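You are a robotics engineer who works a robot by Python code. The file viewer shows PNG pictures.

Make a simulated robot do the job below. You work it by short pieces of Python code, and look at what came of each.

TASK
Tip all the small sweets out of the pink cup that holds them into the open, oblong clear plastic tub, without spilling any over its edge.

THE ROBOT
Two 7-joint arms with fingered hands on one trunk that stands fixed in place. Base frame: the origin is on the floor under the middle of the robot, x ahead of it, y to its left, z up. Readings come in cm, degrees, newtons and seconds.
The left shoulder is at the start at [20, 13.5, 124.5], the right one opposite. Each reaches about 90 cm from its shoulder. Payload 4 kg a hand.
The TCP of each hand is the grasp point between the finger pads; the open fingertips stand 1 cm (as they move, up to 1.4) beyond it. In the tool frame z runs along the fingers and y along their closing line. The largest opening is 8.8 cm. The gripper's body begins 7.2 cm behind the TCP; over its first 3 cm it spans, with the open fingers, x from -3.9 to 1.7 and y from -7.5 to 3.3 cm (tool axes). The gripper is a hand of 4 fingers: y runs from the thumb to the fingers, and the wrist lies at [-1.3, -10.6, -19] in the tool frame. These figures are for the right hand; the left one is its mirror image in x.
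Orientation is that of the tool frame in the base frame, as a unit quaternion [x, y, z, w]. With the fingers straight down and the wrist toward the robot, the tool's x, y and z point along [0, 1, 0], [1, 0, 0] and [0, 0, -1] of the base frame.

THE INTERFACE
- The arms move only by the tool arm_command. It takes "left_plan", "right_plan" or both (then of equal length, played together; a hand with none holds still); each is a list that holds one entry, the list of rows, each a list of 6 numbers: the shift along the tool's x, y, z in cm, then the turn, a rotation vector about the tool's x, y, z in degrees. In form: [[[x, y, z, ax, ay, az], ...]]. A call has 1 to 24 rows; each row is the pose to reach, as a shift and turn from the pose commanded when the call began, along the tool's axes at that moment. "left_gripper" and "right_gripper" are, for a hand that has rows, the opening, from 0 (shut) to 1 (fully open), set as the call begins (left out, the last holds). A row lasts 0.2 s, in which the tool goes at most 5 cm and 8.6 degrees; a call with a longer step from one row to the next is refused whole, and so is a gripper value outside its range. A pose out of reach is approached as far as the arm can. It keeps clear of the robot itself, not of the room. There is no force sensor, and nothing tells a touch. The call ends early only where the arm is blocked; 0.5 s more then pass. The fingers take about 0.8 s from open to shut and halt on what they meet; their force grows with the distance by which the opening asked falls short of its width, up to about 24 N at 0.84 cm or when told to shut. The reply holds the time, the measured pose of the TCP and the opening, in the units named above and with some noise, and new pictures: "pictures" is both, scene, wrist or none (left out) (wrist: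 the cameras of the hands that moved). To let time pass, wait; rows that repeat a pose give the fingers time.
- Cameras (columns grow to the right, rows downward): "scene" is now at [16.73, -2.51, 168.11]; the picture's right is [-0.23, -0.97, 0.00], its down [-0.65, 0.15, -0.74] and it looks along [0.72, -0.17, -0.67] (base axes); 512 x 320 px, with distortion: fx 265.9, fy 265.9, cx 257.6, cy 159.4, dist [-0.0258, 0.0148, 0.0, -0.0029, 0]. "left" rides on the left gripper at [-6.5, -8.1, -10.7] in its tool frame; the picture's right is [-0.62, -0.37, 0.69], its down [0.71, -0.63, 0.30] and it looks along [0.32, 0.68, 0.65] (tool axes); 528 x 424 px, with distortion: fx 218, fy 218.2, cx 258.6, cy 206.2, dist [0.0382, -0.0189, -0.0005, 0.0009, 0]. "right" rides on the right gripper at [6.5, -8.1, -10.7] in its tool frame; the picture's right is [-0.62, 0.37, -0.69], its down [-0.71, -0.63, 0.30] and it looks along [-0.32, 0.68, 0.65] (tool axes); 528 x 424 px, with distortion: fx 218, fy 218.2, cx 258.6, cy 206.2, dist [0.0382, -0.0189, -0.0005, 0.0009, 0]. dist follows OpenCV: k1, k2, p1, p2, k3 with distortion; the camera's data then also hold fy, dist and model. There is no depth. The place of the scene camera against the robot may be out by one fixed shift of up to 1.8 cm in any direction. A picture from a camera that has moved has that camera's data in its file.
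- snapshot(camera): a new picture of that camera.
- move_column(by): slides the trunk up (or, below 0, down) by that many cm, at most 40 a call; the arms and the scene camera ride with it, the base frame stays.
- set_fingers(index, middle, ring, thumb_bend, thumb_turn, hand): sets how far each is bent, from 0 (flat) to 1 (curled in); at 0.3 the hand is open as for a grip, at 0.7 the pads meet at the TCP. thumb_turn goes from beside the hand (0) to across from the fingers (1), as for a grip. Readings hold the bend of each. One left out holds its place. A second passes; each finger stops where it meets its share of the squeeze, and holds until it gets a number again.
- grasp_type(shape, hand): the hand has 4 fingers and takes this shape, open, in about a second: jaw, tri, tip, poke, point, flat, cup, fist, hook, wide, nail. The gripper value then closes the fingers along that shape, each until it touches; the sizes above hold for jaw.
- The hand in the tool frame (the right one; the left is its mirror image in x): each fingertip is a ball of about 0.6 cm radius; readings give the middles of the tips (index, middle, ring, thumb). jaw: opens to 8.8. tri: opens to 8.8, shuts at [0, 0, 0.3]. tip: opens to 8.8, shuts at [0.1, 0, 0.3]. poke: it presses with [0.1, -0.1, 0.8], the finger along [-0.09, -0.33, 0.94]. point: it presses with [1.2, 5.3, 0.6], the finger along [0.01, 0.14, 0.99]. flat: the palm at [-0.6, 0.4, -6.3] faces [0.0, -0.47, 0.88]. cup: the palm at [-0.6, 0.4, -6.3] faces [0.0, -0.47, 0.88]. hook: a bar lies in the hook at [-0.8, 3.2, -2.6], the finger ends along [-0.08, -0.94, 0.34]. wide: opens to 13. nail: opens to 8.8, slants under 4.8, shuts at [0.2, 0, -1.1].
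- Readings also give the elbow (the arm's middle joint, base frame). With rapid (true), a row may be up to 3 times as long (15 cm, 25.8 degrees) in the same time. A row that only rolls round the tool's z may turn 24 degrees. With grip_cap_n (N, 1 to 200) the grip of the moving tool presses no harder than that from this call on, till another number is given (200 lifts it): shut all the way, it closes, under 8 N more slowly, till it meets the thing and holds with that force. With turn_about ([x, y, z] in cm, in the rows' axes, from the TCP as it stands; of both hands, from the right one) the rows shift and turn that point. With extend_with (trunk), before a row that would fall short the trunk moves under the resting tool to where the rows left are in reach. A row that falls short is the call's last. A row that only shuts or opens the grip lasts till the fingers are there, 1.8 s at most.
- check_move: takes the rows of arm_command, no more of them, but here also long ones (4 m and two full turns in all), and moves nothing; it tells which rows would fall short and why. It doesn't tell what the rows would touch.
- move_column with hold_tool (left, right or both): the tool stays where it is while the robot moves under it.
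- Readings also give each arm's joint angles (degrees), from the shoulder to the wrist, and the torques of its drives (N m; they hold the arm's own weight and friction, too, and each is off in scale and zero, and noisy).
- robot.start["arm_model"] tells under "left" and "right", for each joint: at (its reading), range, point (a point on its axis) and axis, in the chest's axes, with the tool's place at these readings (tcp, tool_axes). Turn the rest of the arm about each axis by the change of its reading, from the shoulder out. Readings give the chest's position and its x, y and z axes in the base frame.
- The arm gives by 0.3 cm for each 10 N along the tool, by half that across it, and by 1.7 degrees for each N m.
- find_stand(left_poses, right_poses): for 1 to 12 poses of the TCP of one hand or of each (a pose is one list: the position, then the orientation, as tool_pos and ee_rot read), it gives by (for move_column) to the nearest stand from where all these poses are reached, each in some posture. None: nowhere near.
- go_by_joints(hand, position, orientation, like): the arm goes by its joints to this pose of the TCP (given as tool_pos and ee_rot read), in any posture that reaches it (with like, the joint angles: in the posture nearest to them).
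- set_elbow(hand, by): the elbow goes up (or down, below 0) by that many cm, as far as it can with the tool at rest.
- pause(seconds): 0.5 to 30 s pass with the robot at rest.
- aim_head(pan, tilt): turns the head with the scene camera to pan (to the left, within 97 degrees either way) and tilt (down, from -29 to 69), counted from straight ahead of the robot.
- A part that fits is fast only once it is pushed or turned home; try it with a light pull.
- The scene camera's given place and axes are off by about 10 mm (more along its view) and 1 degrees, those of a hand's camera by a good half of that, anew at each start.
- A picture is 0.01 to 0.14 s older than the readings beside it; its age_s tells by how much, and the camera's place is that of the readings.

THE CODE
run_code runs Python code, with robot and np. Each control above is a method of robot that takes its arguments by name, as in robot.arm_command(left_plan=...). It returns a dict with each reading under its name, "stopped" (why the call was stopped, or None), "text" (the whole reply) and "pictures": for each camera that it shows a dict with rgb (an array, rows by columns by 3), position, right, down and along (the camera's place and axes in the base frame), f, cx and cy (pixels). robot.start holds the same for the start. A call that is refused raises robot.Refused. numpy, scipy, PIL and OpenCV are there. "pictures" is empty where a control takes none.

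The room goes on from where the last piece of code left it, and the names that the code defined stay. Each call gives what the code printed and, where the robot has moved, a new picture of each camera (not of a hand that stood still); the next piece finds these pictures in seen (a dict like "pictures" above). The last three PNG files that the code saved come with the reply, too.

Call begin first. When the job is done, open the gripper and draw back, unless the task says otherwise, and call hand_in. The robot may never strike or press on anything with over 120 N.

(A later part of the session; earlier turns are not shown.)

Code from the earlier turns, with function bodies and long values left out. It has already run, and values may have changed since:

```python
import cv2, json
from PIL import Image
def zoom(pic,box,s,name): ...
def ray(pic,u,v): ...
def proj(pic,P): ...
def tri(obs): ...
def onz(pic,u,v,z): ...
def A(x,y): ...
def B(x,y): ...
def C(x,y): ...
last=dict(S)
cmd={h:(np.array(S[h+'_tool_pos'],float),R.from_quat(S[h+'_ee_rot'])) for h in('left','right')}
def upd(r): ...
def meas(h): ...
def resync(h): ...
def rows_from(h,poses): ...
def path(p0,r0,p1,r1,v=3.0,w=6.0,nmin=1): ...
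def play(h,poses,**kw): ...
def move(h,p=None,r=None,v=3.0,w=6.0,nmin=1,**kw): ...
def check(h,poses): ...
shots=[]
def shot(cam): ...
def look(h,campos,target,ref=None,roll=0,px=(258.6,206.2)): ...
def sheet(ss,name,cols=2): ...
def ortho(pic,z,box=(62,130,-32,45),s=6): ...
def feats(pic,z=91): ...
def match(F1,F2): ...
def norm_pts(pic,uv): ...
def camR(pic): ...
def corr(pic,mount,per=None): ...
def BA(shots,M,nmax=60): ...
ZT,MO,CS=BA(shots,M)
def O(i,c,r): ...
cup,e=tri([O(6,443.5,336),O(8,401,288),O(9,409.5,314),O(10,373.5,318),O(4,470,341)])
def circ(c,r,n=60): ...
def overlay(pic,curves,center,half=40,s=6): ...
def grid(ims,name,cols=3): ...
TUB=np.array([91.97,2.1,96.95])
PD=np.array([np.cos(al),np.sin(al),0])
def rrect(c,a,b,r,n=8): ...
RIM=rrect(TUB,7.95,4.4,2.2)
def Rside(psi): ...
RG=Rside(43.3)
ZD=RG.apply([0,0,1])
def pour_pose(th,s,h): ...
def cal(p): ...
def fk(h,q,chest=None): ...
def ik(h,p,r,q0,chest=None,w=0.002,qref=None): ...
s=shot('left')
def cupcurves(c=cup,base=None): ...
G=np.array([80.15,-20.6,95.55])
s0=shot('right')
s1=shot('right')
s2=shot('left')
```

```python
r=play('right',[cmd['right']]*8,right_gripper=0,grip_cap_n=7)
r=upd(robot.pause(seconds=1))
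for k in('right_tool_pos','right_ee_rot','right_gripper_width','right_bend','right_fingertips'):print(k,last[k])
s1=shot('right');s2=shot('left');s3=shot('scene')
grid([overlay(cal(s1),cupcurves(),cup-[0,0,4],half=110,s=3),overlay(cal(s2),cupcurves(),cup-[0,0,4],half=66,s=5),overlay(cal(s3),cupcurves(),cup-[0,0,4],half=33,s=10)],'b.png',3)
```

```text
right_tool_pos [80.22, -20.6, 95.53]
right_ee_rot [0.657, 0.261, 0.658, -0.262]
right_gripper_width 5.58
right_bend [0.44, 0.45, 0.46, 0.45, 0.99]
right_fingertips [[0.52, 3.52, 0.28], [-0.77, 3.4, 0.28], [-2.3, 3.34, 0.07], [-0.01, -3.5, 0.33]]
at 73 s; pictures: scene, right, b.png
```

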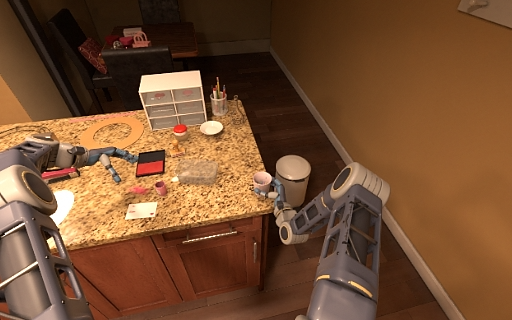

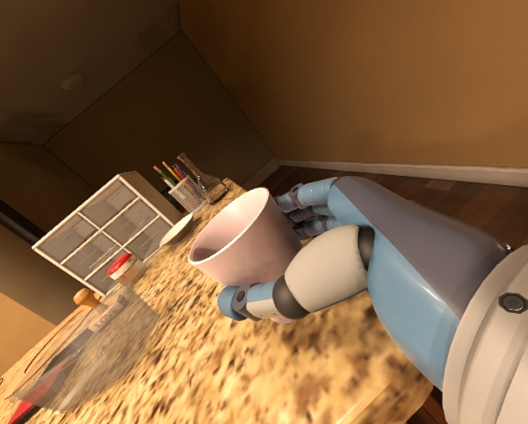

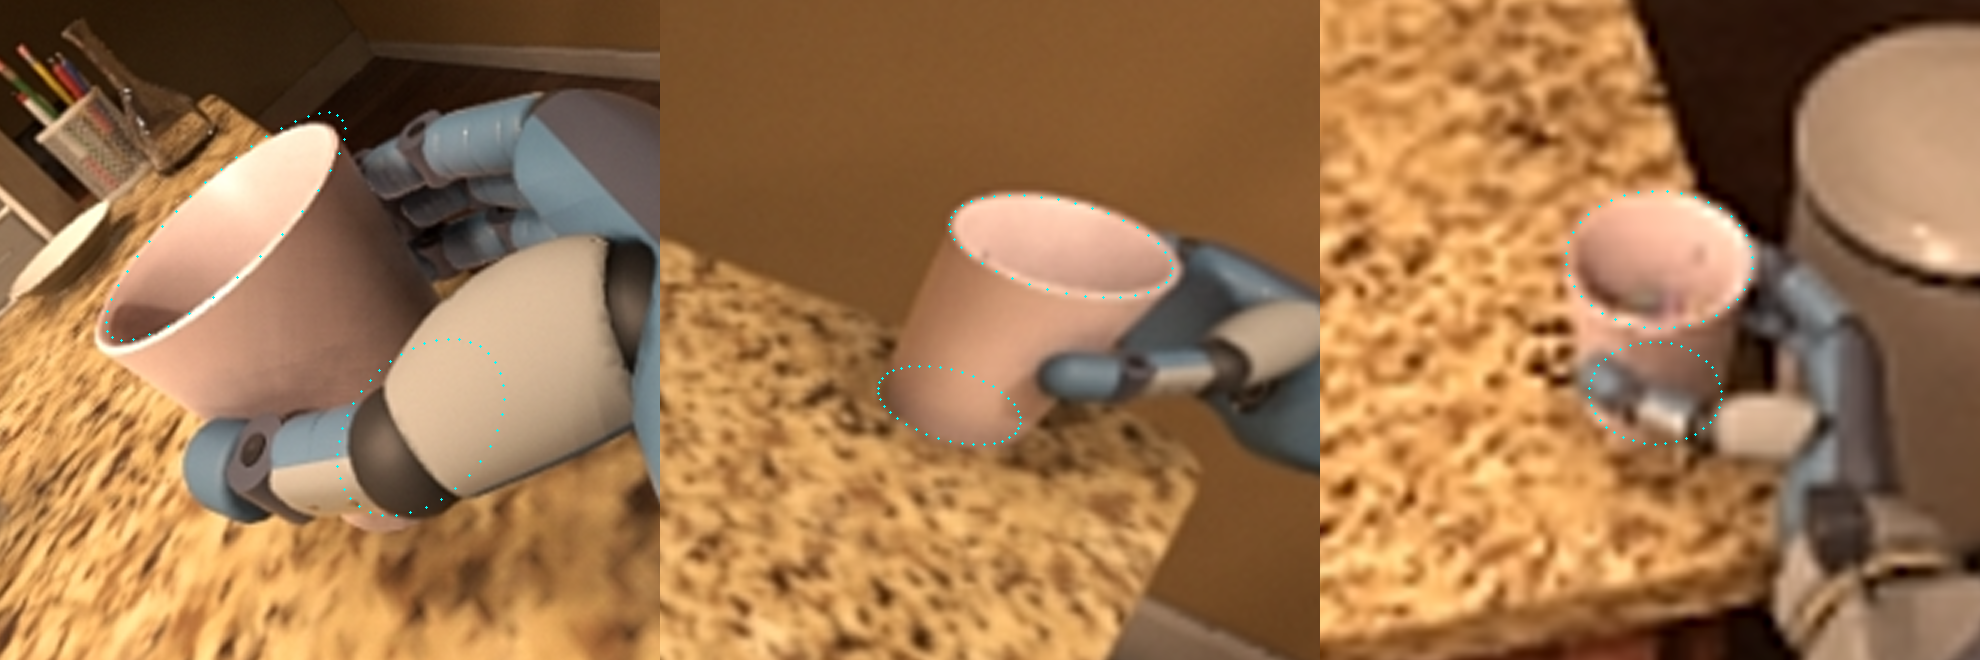

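```python
Gm,RGm=G.copy(),RG
cupT=[RG.inv().apply(c-G) for c in cupcurves()]
ref=s1
def show(name='b.png',scene=True):
    p,r=meas('right');cv=[p+r.apply(c) for c in cupT];ctr=p+r.apply([0,0,0])
    a=shot('right');b=shot('left');ims=[overlay(cal(a),cv,ctr,half=110,s=3),overlay(cal(b),cv+[RIM],ctr,half=82,s=4)]
    ims[1]=cv2.resize(ims[1],(660,660))
    if scene: c=shot('scene');ims.append(overlay(cal(c),cv+[RIM],ctr,half=55,s=6))
    grid(ims,name,len(ims))
    for k in('right_tool_pos','right_gripper_width','right_fingertips','right_joint angles'):print(k,last[k])
move('right',G+[0,0,3],v=0.5);robot.pause(seconds=1)
show()
```

```text
right_tool_pos [80.09, -20.53, 98.49]
right_gripper_width 5.58
right_fingertips [[0.52, 3.52, 0.28], [-0.77, 3.4, 0.28], [-2.3, 3.34, 0.07], [-0.01, -3.5, 0.33]]
right_joint angles [39.5, 82.9, 25.1, 100.2, -39.3, -75.4, 69.7]
at 76 s; pictures: scene, right, b.png
```

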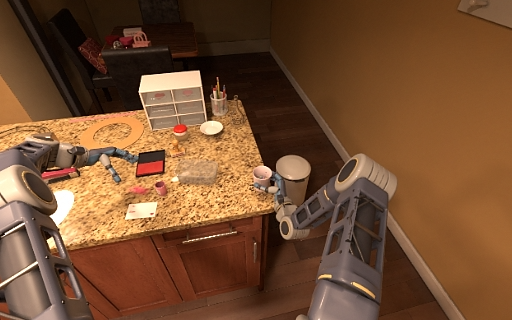

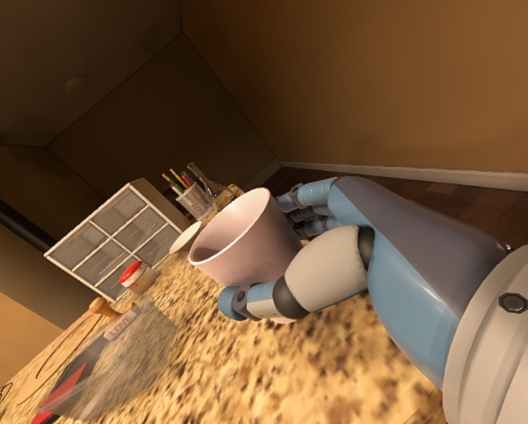

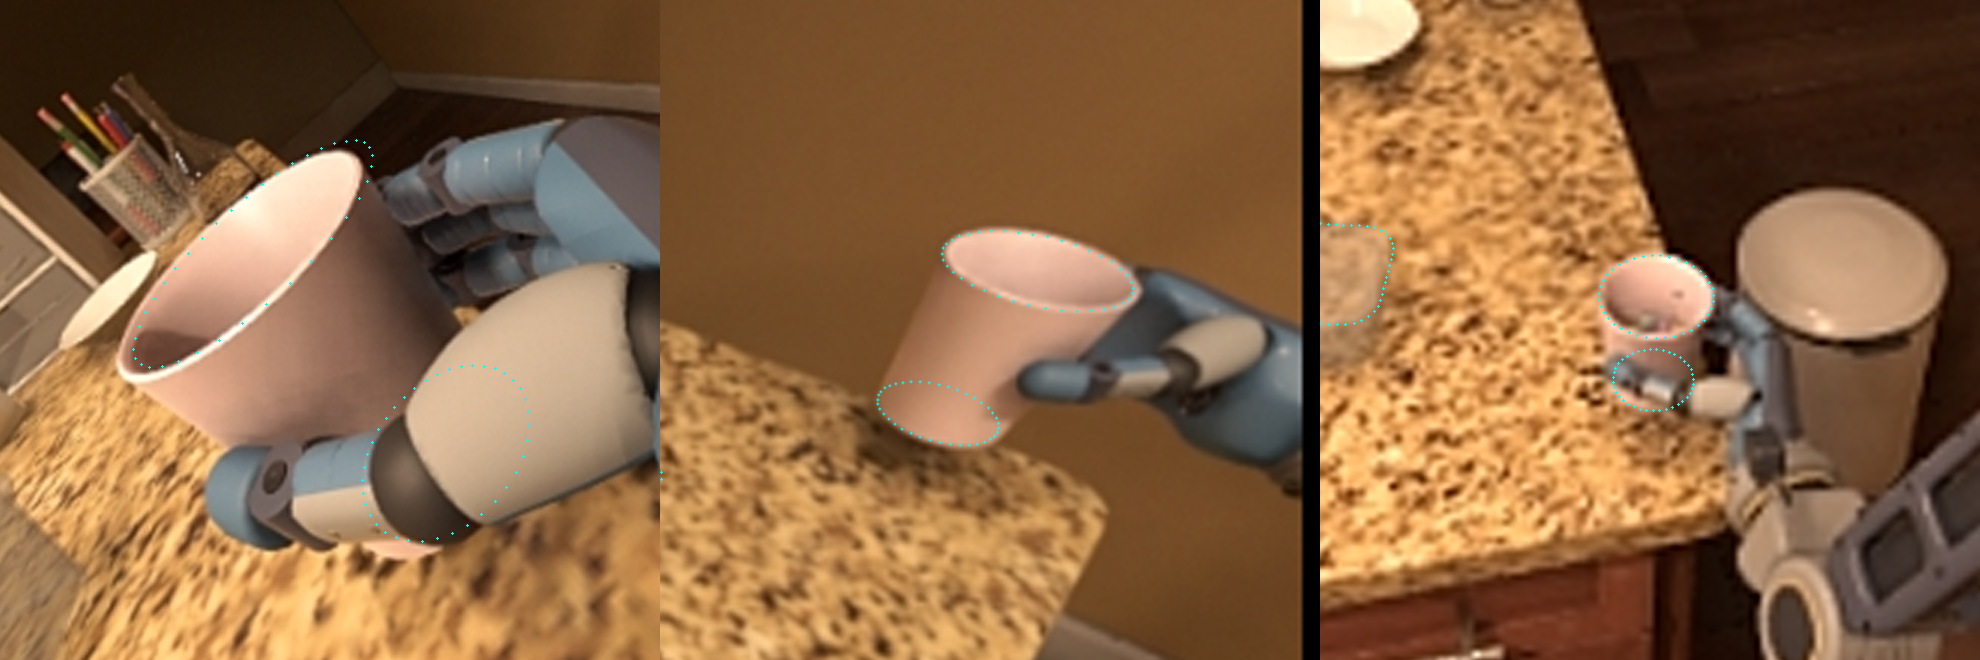

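```python
cupc=cup+np.array([-0.1,0.0,0])
lipT=RG.inv().apply(cupc+3.35*PD-G)
body=np.vstack([circ([cupc[0],cupc[1],ZT+t*7.45],2.55+.85*t,48) for t in np.linspace(0,1,20)]);bodyT=RG.inv().apply(body-G)
handT=[([0,-3.6,0.3],.9),([0,-4.2,-1.5],1.0),([0,-4.5,-3.5],1.2),([0,-4,-6],1.8),([.5,3.6,.3],.8),([-.8,3.5,.3],.8),([-2.3,3.4,0],.8),([6.5,-8.1,-10.7],2.5)]
def clear(th,s,h):
    p,r=pour_pose(th,s,h)
    d=np.min(np.linalg.norm((p+r.apply(bodyT))[:,None]-RIM[None],axis=2))
    dh=min(np.min(np.linalg.norm(p+r.apply(c)-RIM,axis=1))-rr for c,rr in handT)
    low=(p+r.apply(bodyT))[:,2].min()-TUB[2]
    return round(d,2),round(dh,2),round(low,2)
TH=[0,30,55,65,75,85,95,105,115,130]
SS=[-4,-3,-1.5,-1.5,-1.5,-1.5,-1.7,-2,-2,-2]
HH=[9.5,7.8,4.8,3.4,2.1,1.0,0.4,0.0,0.0,0.3]
prof=lambda th:(th,float(np.interp(th,TH,SS)),float(np.interp(th,TH,HH)))
for th in range(0,135,5):print(prof(th),clear(*prof(th)))
play('right',[cmd['right']]*2,right_gripper=0,grip_cap_n=11)
move('right',G+[0,0,8.2],v=1.0)
p,r=pour_pose(*prof(0));move('right',p,r,v=1.3)
play('right',[pour_pose(*prof(t)) for t in np.arange(2.5,55.1,2.5)])
robot.pause(seconds=.5);show()
```

```text
(0, -4.0, 9.5) (np.float64(2.05), np.float64(3.61), np.float64(2.05))
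(5, -3.8333333333333335, 9.216666666666667) (np.float64(2.09), np.float64(3.85), np.float64(1.87))
(10, -3.6666666666666665, 8.933333333333334) (np.float64(2.09), np.float64(4.12), np.float64(1.74))
(15, -3.5, 8.65) (np.float64(2.06), np.float64(4.41), np.float64(1.67))
(20, -3.3333333333333335, 8.366666666666667) (np.float64(2.0), np.float64(4.71), np.float64(1.65))
(25, -3.1666666666666665, 8.083333333333334) (np.float64(1.9), np.float64(5.01), np.float64(1.68))
(30, -3.0, 7.8) (np.float64(1.83), np.float64(5.15), np.float64(1.75))
(35, -2.7, 7.2) (np.float64(1.6), np.float64(4.79), np.float64(1.56))
(40, -2.4, 6.6) (np.float64(1.42), np.float64(4.44), np.float64(1.41))
(45, -2.1, 6.0) (np.float64(1.3), np.float64(4.11), np.float64(1.3))
(50, -1.8, 5.4) (np.float64(1.23), np.float64(3.79), np.float64(1.23))
(55, -1.5, 4.8) (np.float64(1.19), np.float64(3.48), np.float64(1.19))
(60, -1.5, 4.1) (np.float64(1.15), np.float64(3.08), np.float64(1.07))
(65, -1.5, 3.4) (np.float64(1.14), np.float64(2.69), np.float64(0.98))
(70, -1.5, 2.75) (np.float64(1.14), np.float64(2.35), np.float64(0.96))
(75, -1.5, 2.1) (np.float64(1.08), np.float64(2.03), np.float64(0.95))
(80, -1.5, 1.55) (np.float64(1.12), np.float64(1.79), np.float64(1.05))
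(85, -1.5, 1.0) (np.float64(1.13), np.float64(1.56), np.float64(0.96))
(90, -1.6, 0.7) (np.float64(1.37), np.float64(1.53), np.float64(0.66))
(95, -1.7, 0.4) (np.float64(1.6), np.float64(1.5), np.float64(0.36))
(100, -1.85, 0.2) (np.float64(1.88), np.float64(1.53), np.float64(0.16))
(105, -2.0, 0.0) (np.float64(2.12), np.float64(1.55), np.float64(-0.04))
(110, -2.0, 0.0) (np.float64(2.09), np.float64(1.73), np.float64(-0.04))
(115, -2.0, 0.0) (np.float64(2.07), np.float64(1.89), np.float64(-0.04))
(120, -2.0, 0.1) (np.float64(2.09), np.float64(2.13), np.float64(0.06))
(125, -2.0, 0.2) (np.float64(2.11), np.float64(2.36), np.float64(0.16))
(130, -2.0, 0.3) (np.float64(2.12), np.float64(2.57), np.float64(0.26))
right_tool_pos [90.4, -3.47, 102.7]
right_gripper_width 5.53
right_fingertips [[0.52, 3.41, 0.31], [-0.89, 3.32, 0.28], [-2.35, 3.2, 0.02], [-0.08, -3.44, 0.31]]
right_joint angles [2.4, 64.0, 16.8, 92.1, 15.8, -50.0, 15.0]
at 87 s; pictures: scene, right, b.png
```

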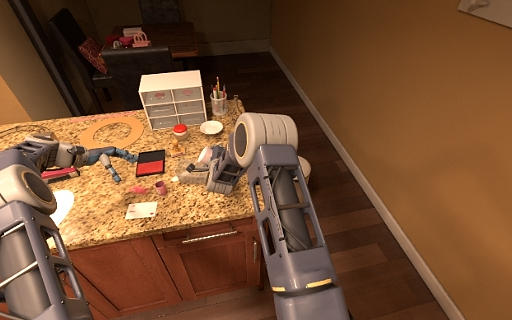

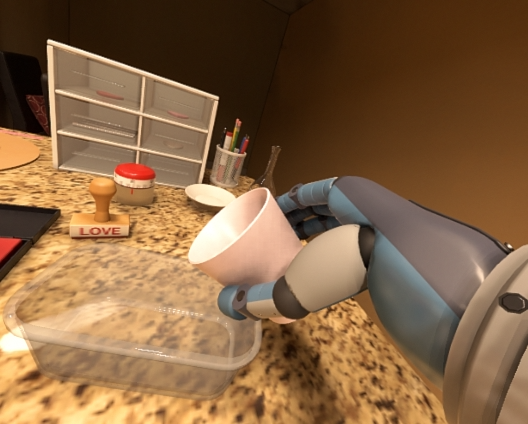

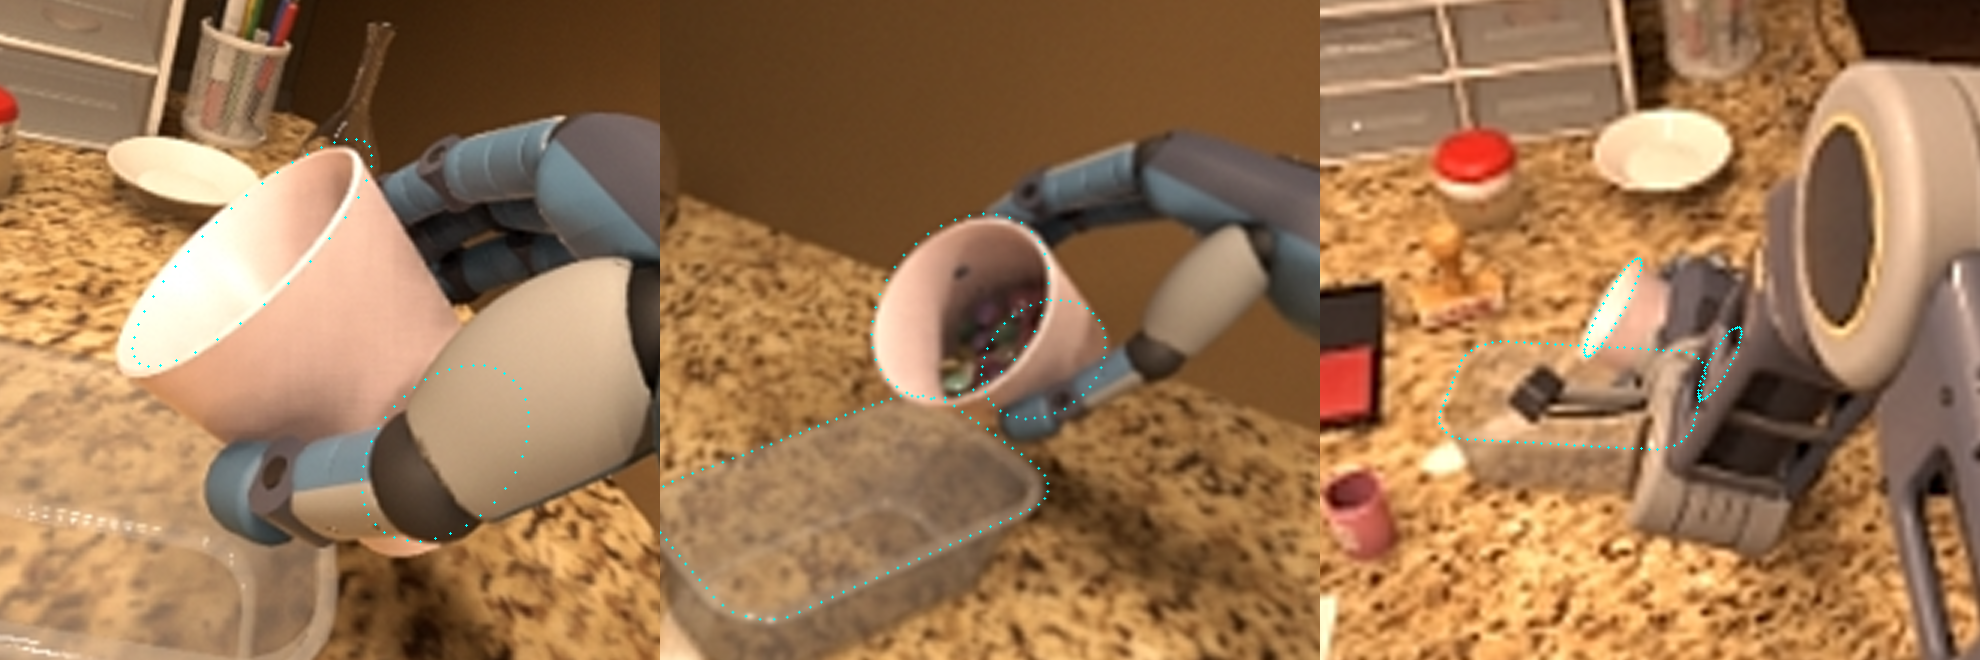

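```python
play('right',[pour_pose(*prof(t)) for t in np.arange(56.5,79.1,1.5)])
robot.pause(seconds=.5);show(scene=False)
zoom(shots[-2],(0,100,400,424),3,'a.png')
```

```text
right_tool_pos [90.51, -2.53, 101.14]
right_gripper_width 5.53
right_fingertips [[0.52, 3.41, 0.31], [-0.89, 3.32, 0.28], [-2.35, 3.2, 0.02], [-0.08, -3.44, 0.31]]
right_joint angles [-10.7, 63.6, 5.3, 86.7, 37.2, -44.2, -11.5]
at 91 s; pictures: scene, right, b.png, a.png
```

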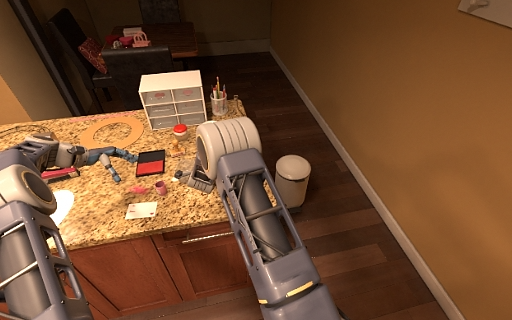

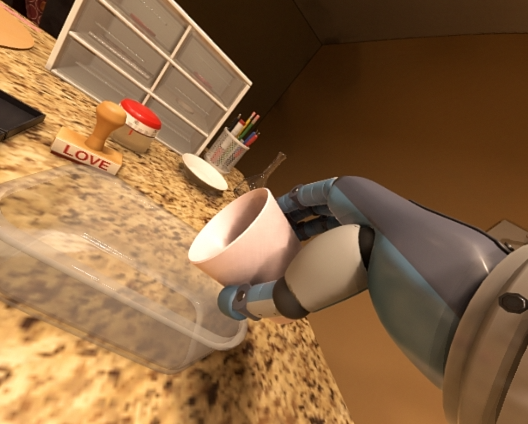

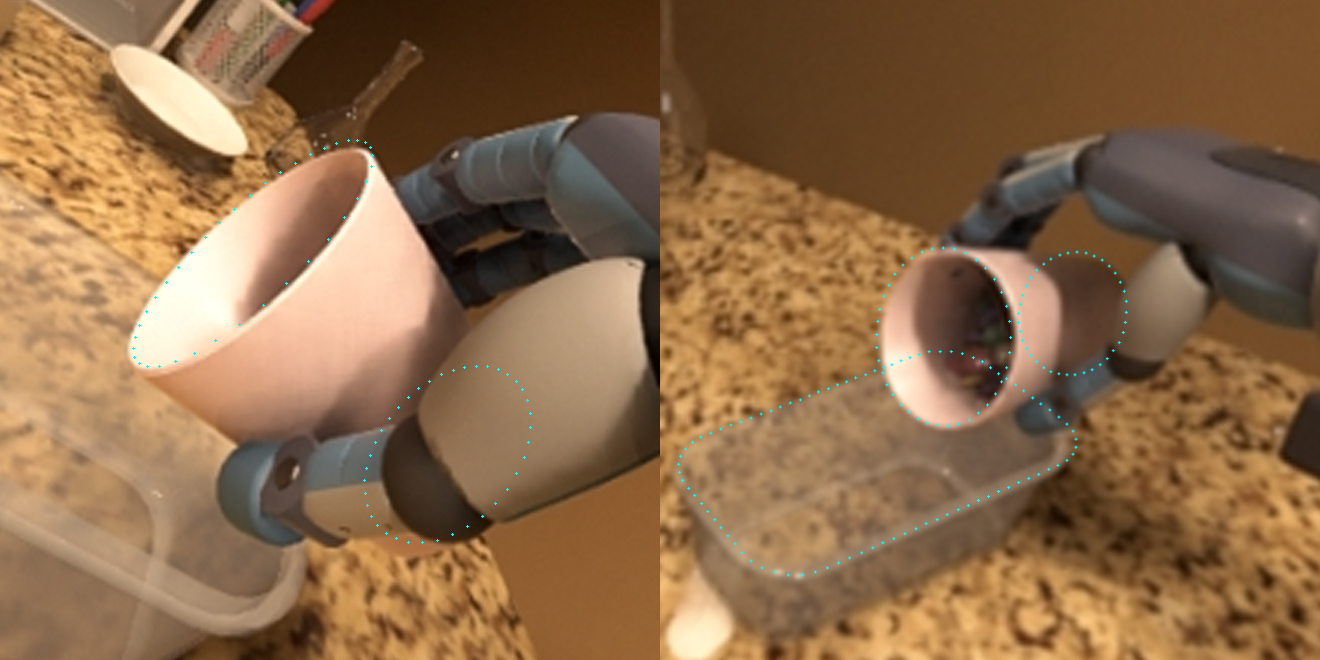

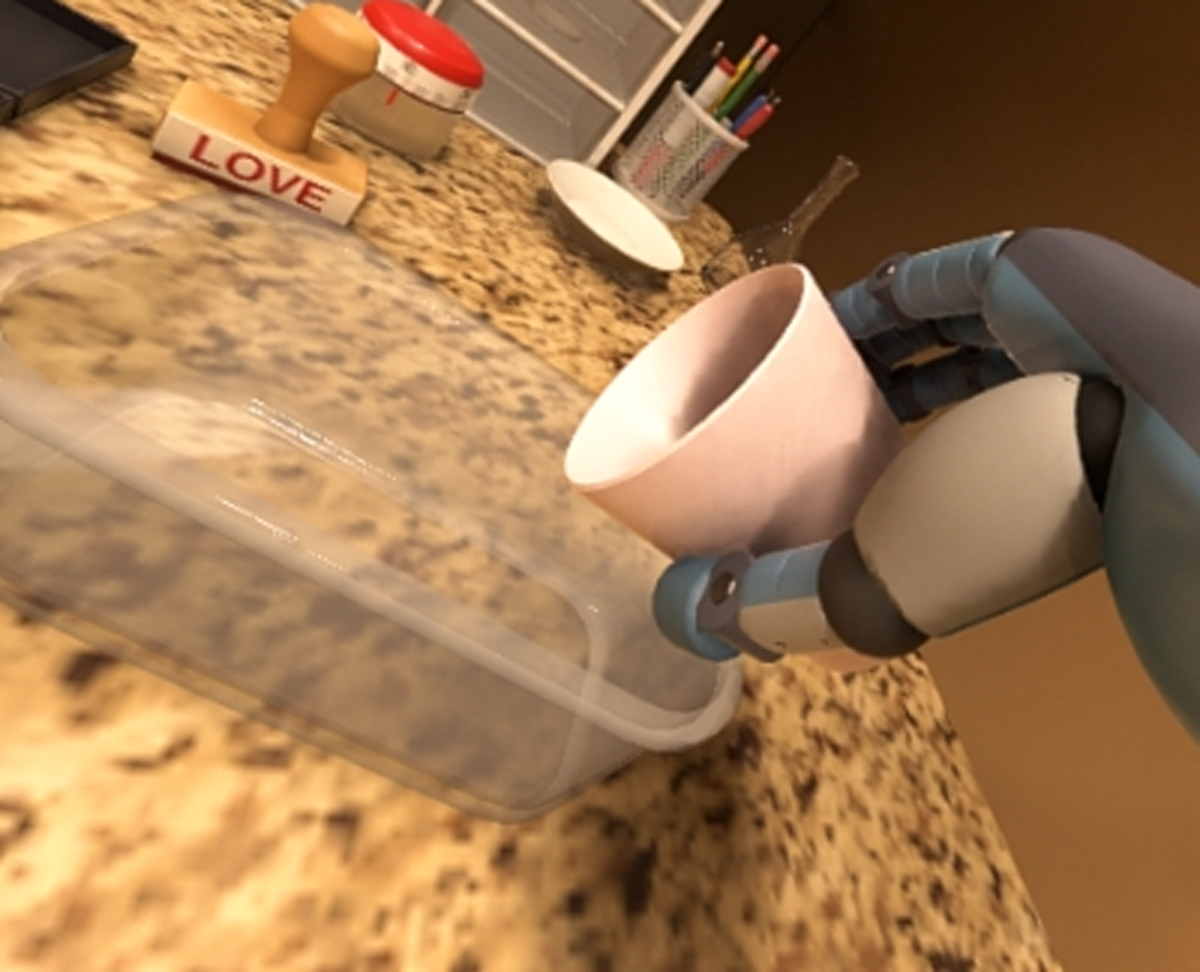

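```python
play('right',[pour_pose(*prof(t)) for t in np.arange(79.8,95.1,0.8)])
robot.pause(seconds=.5);show(scene=False)
zoom(shots[-2],(0,100,400,424),3,'a.png')
```

```text
right_tool_pos [90.7, -1.87, 100.78]
right_gripper_width 5.5
right_fingertips [[0.52, 3.41, 0.31], [-0.87, 3.28, 0.38], [-2.45, 3.19, -0.1], [0.03, -3.53, 0.37]]
right_joint angles [-18.5, 65.4, -1.4, 81.2, 53.7, -42.2, -33.4]
at 96 s; pictures: scene, right, b.png, a.png
```

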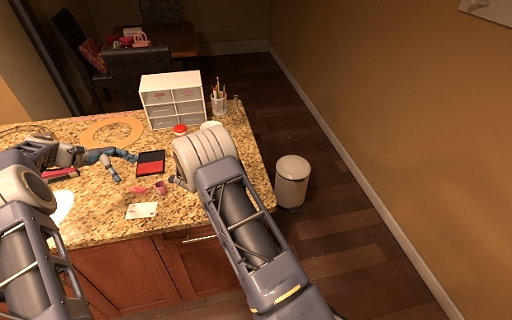

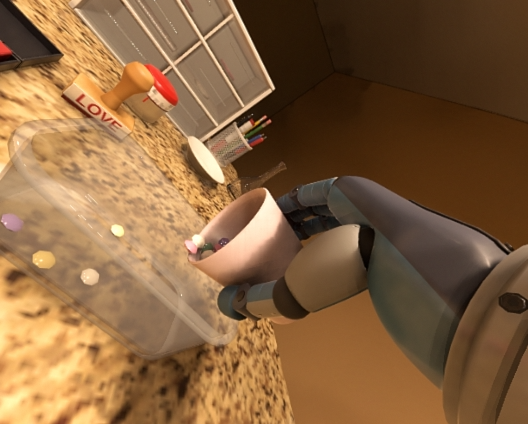

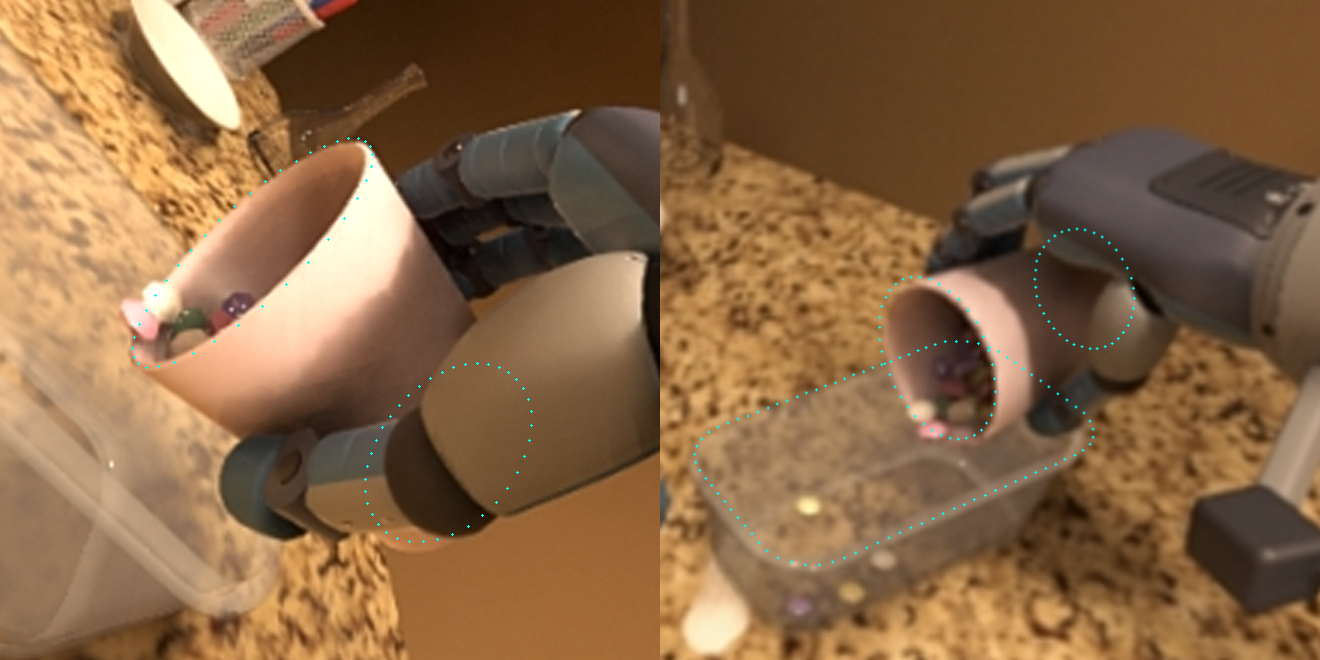

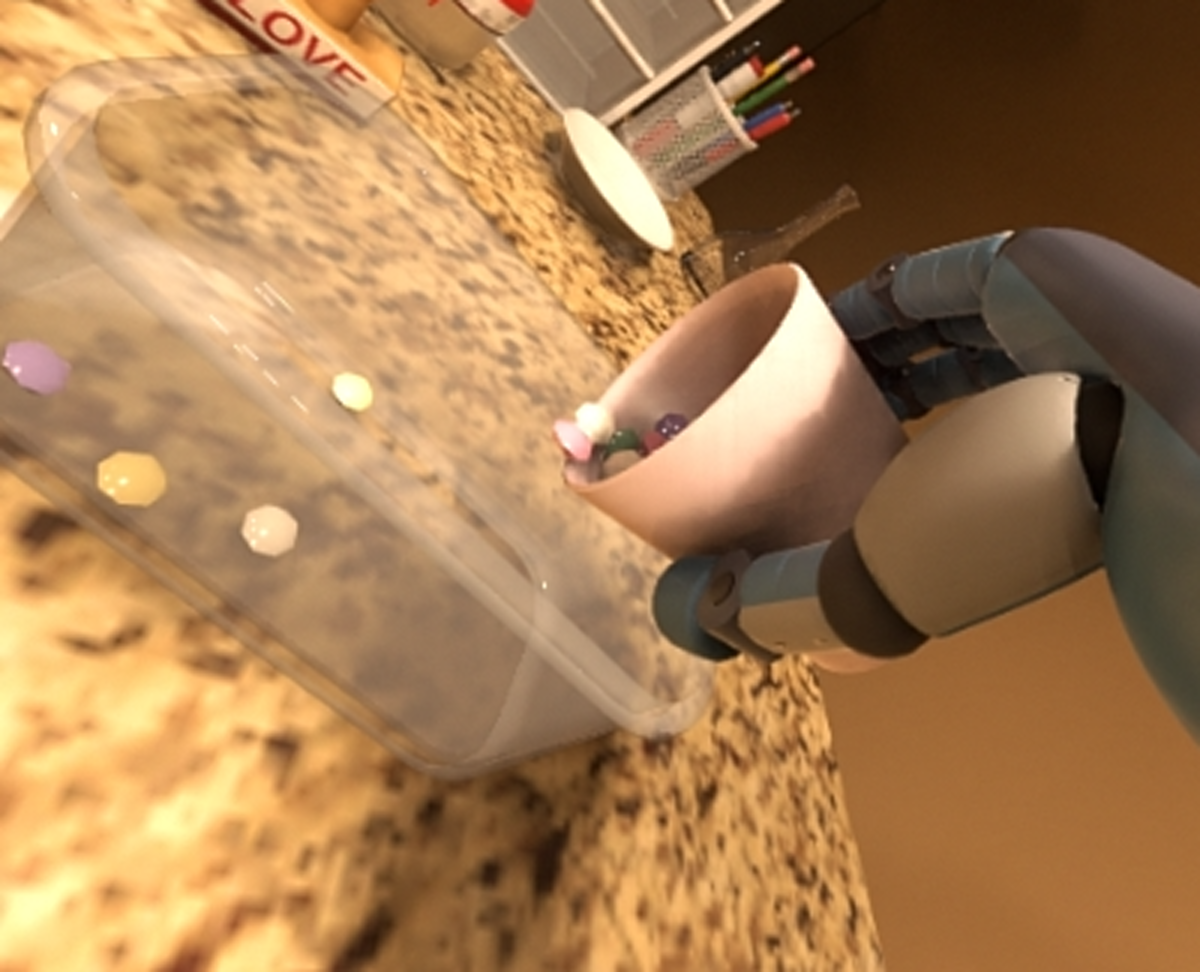

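```python
play('right',[pour_pose(*prof(t)) for t in np.arange(95.5,107.1,0.5)])
robot.pause(seconds=1);show(scene=False)
zoom(shots[-2],(0,100,400,424),3,'a.png')
```

```text
right_tool_pos [90.78, -1.41, 100.89]
right_gripper_width 5.5
right_fingertips [[0.52, 3.41, 0.31], [-0.87, 3.28, 0.38], [-2.45, 3.19, -0.1], [0.03, -3.53, 0.37]]
right_joint angles [-22.5, 67.6, -4.3, 76.1, 65.0, -43.3, -51.3]
at 103 s; pictures: scene, right, b.png, a.png
```

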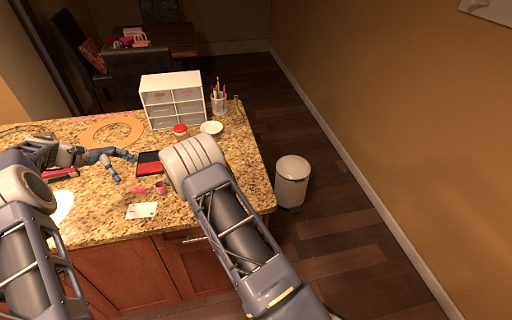

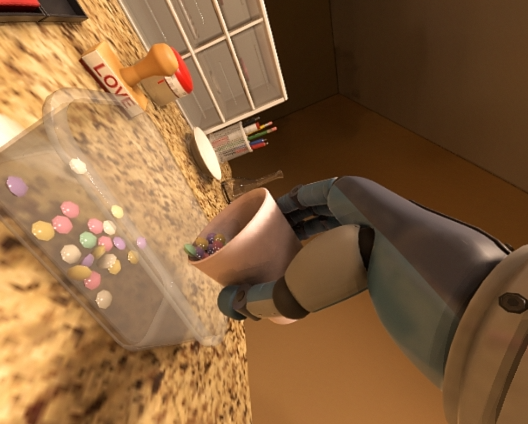

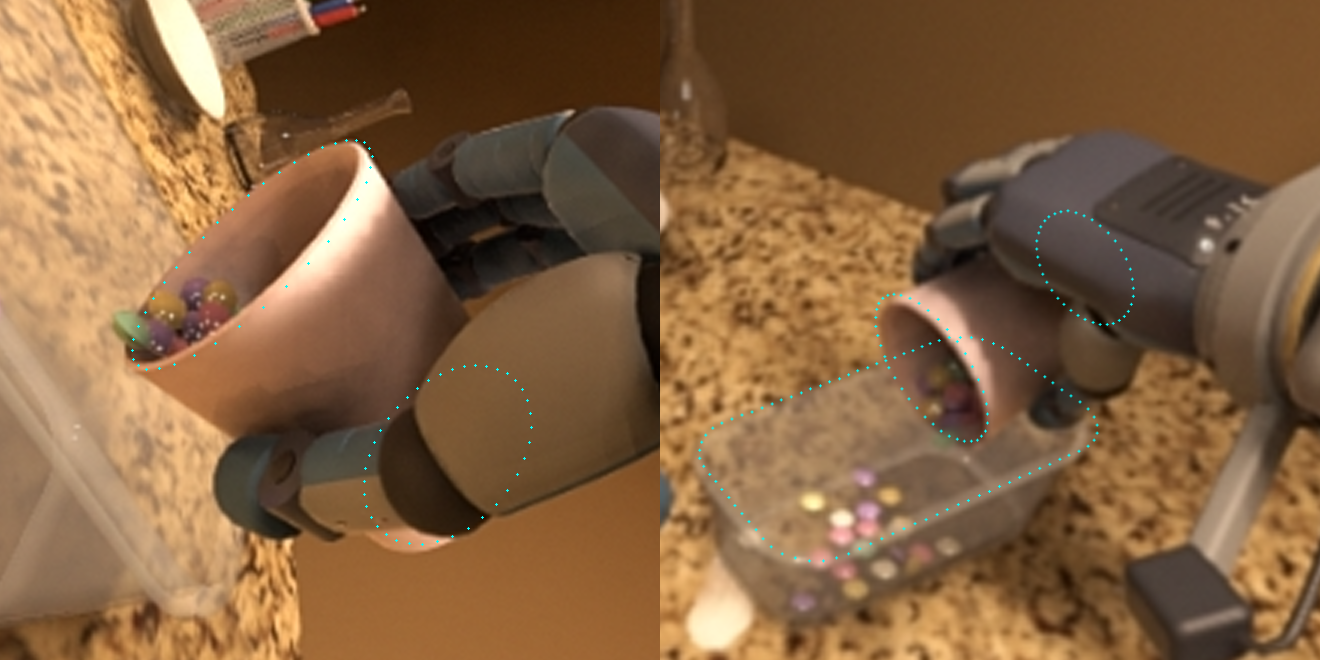

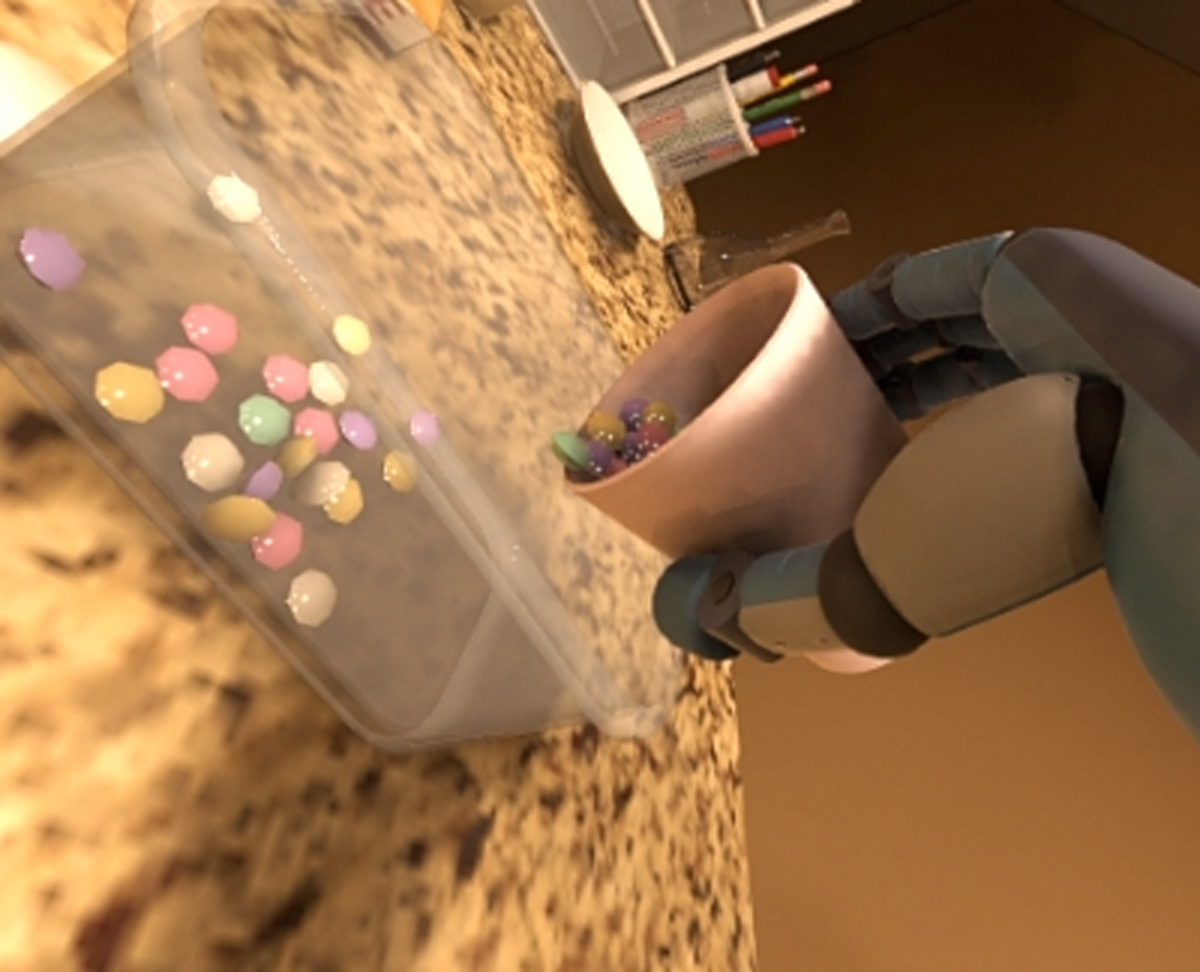

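```python
play('right',[pour_pose(*prof(t)) for t in np.arange(107.5,119.1,0.5)])
robot.pause(seconds=1);show(scene=False)
zoom(shots[-2],(0,100,400,424),3,'a.png')
```

```text
right_tool_pos [91.14, -0.65, 101.3]
right_gripper_width 5.5
right_fingertips [[0.52, 3.41, 0.31], [-0.87, 3.28, 0.38], [-2.45, 3.19, -0.1], [0.03, -3.53, 0.37]]
right_joint angles [-25.1, 70.4, -5.1, 69.7, 74.8, -47.1, -70.3]
at 109 s; pictures: scene, right, b.png, a.png
```

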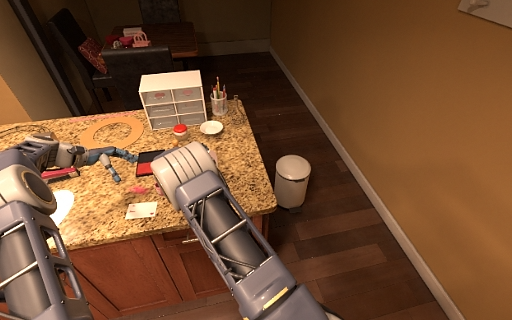

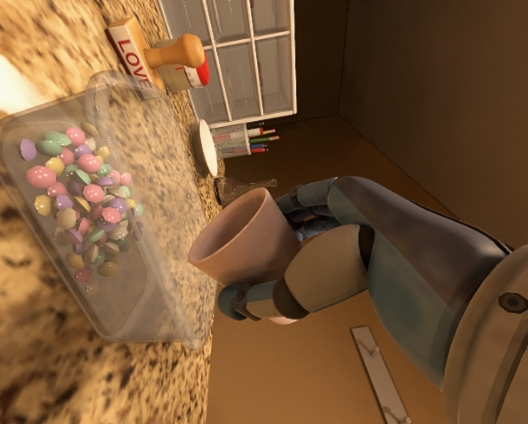

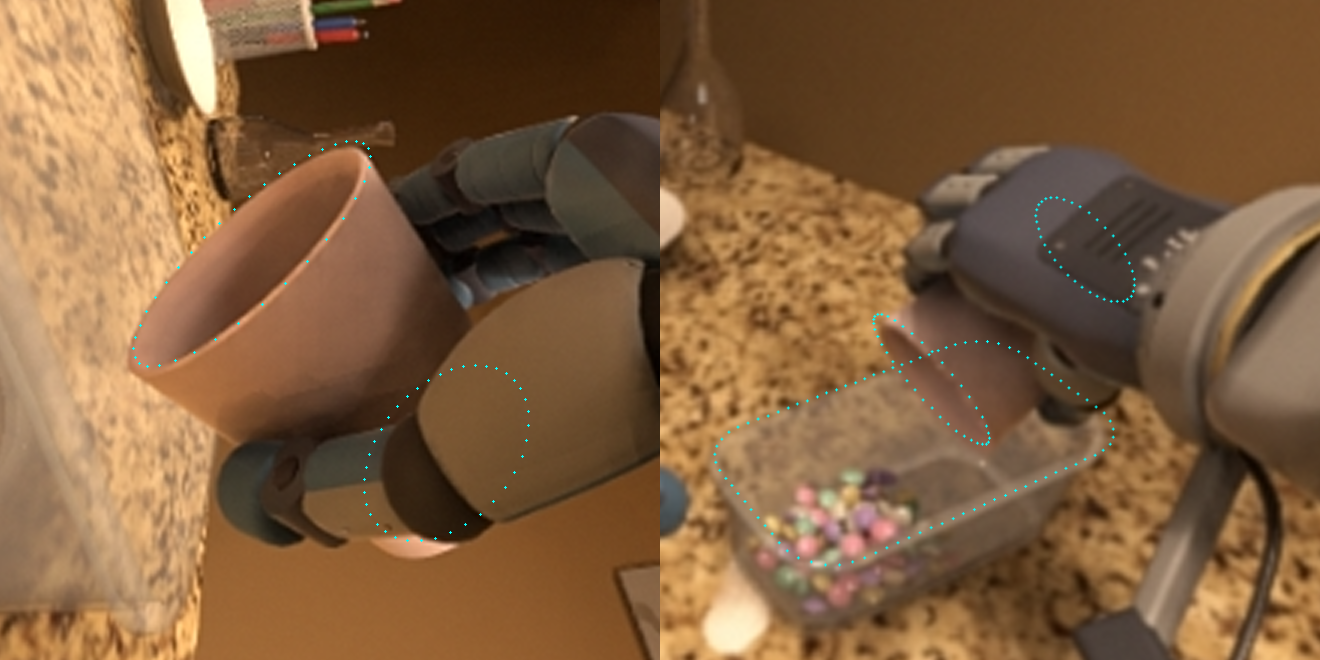

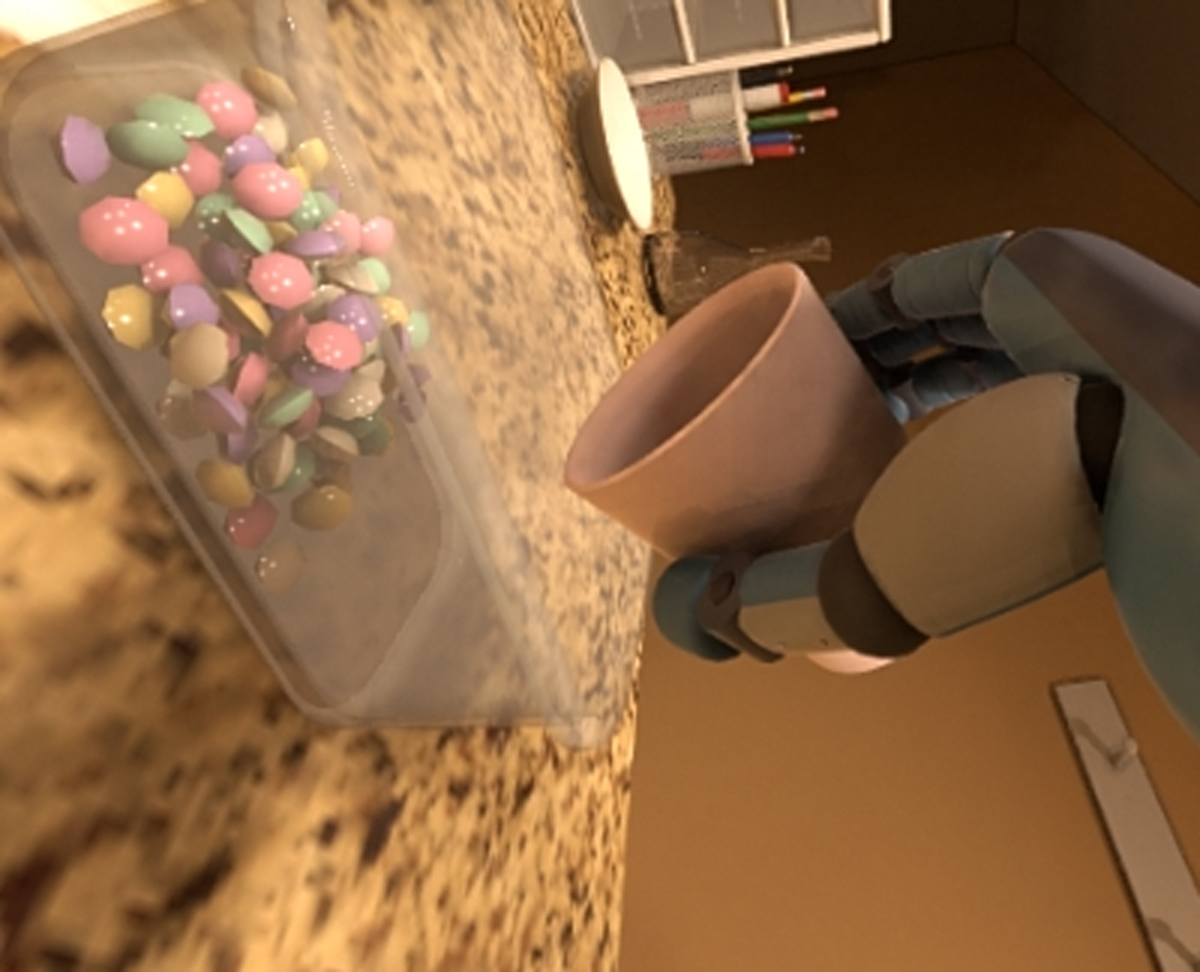

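```python
play('right',[pour_pose(*prof(t)) for t in np.arange(120,131.1,1.0)])
robot.pause(seconds=1.5);s=shot('right');zoom(s,(0,60,400,424),2,'a.png')
play('right',[pour_pose(t,prof(t)[1],prof(t)[2]+min(1.5,(131-t)*.1)) for t in np.arange(128,61.9,-3.0)])
robot.pause(seconds=.5);show(scene=False)
p,r=meas('right');im=overlay(cal(shots[-1]),[],p,half=40,s=10);im=(255*(im/255.)**.6).astype(np.uint8);Image.fromarray(im).save('c.png')
```

```text
right_tool_pos [90.22, -3.31, 103.88]
right_gripper_width 5.51
right_fingertips [[0.52, 3.41, 0.31], [-0.87, 3.28, 0.38], [-2.45, 3.19, -0.1], [0.03, -3.53, 0.37]]
right_joint angles [-1.9, 61.1, 12.5, 91.9, 22.7, -46.7, 8.1]
at 119 s; pictures: scene, right, a.png, b.png, c.png
```

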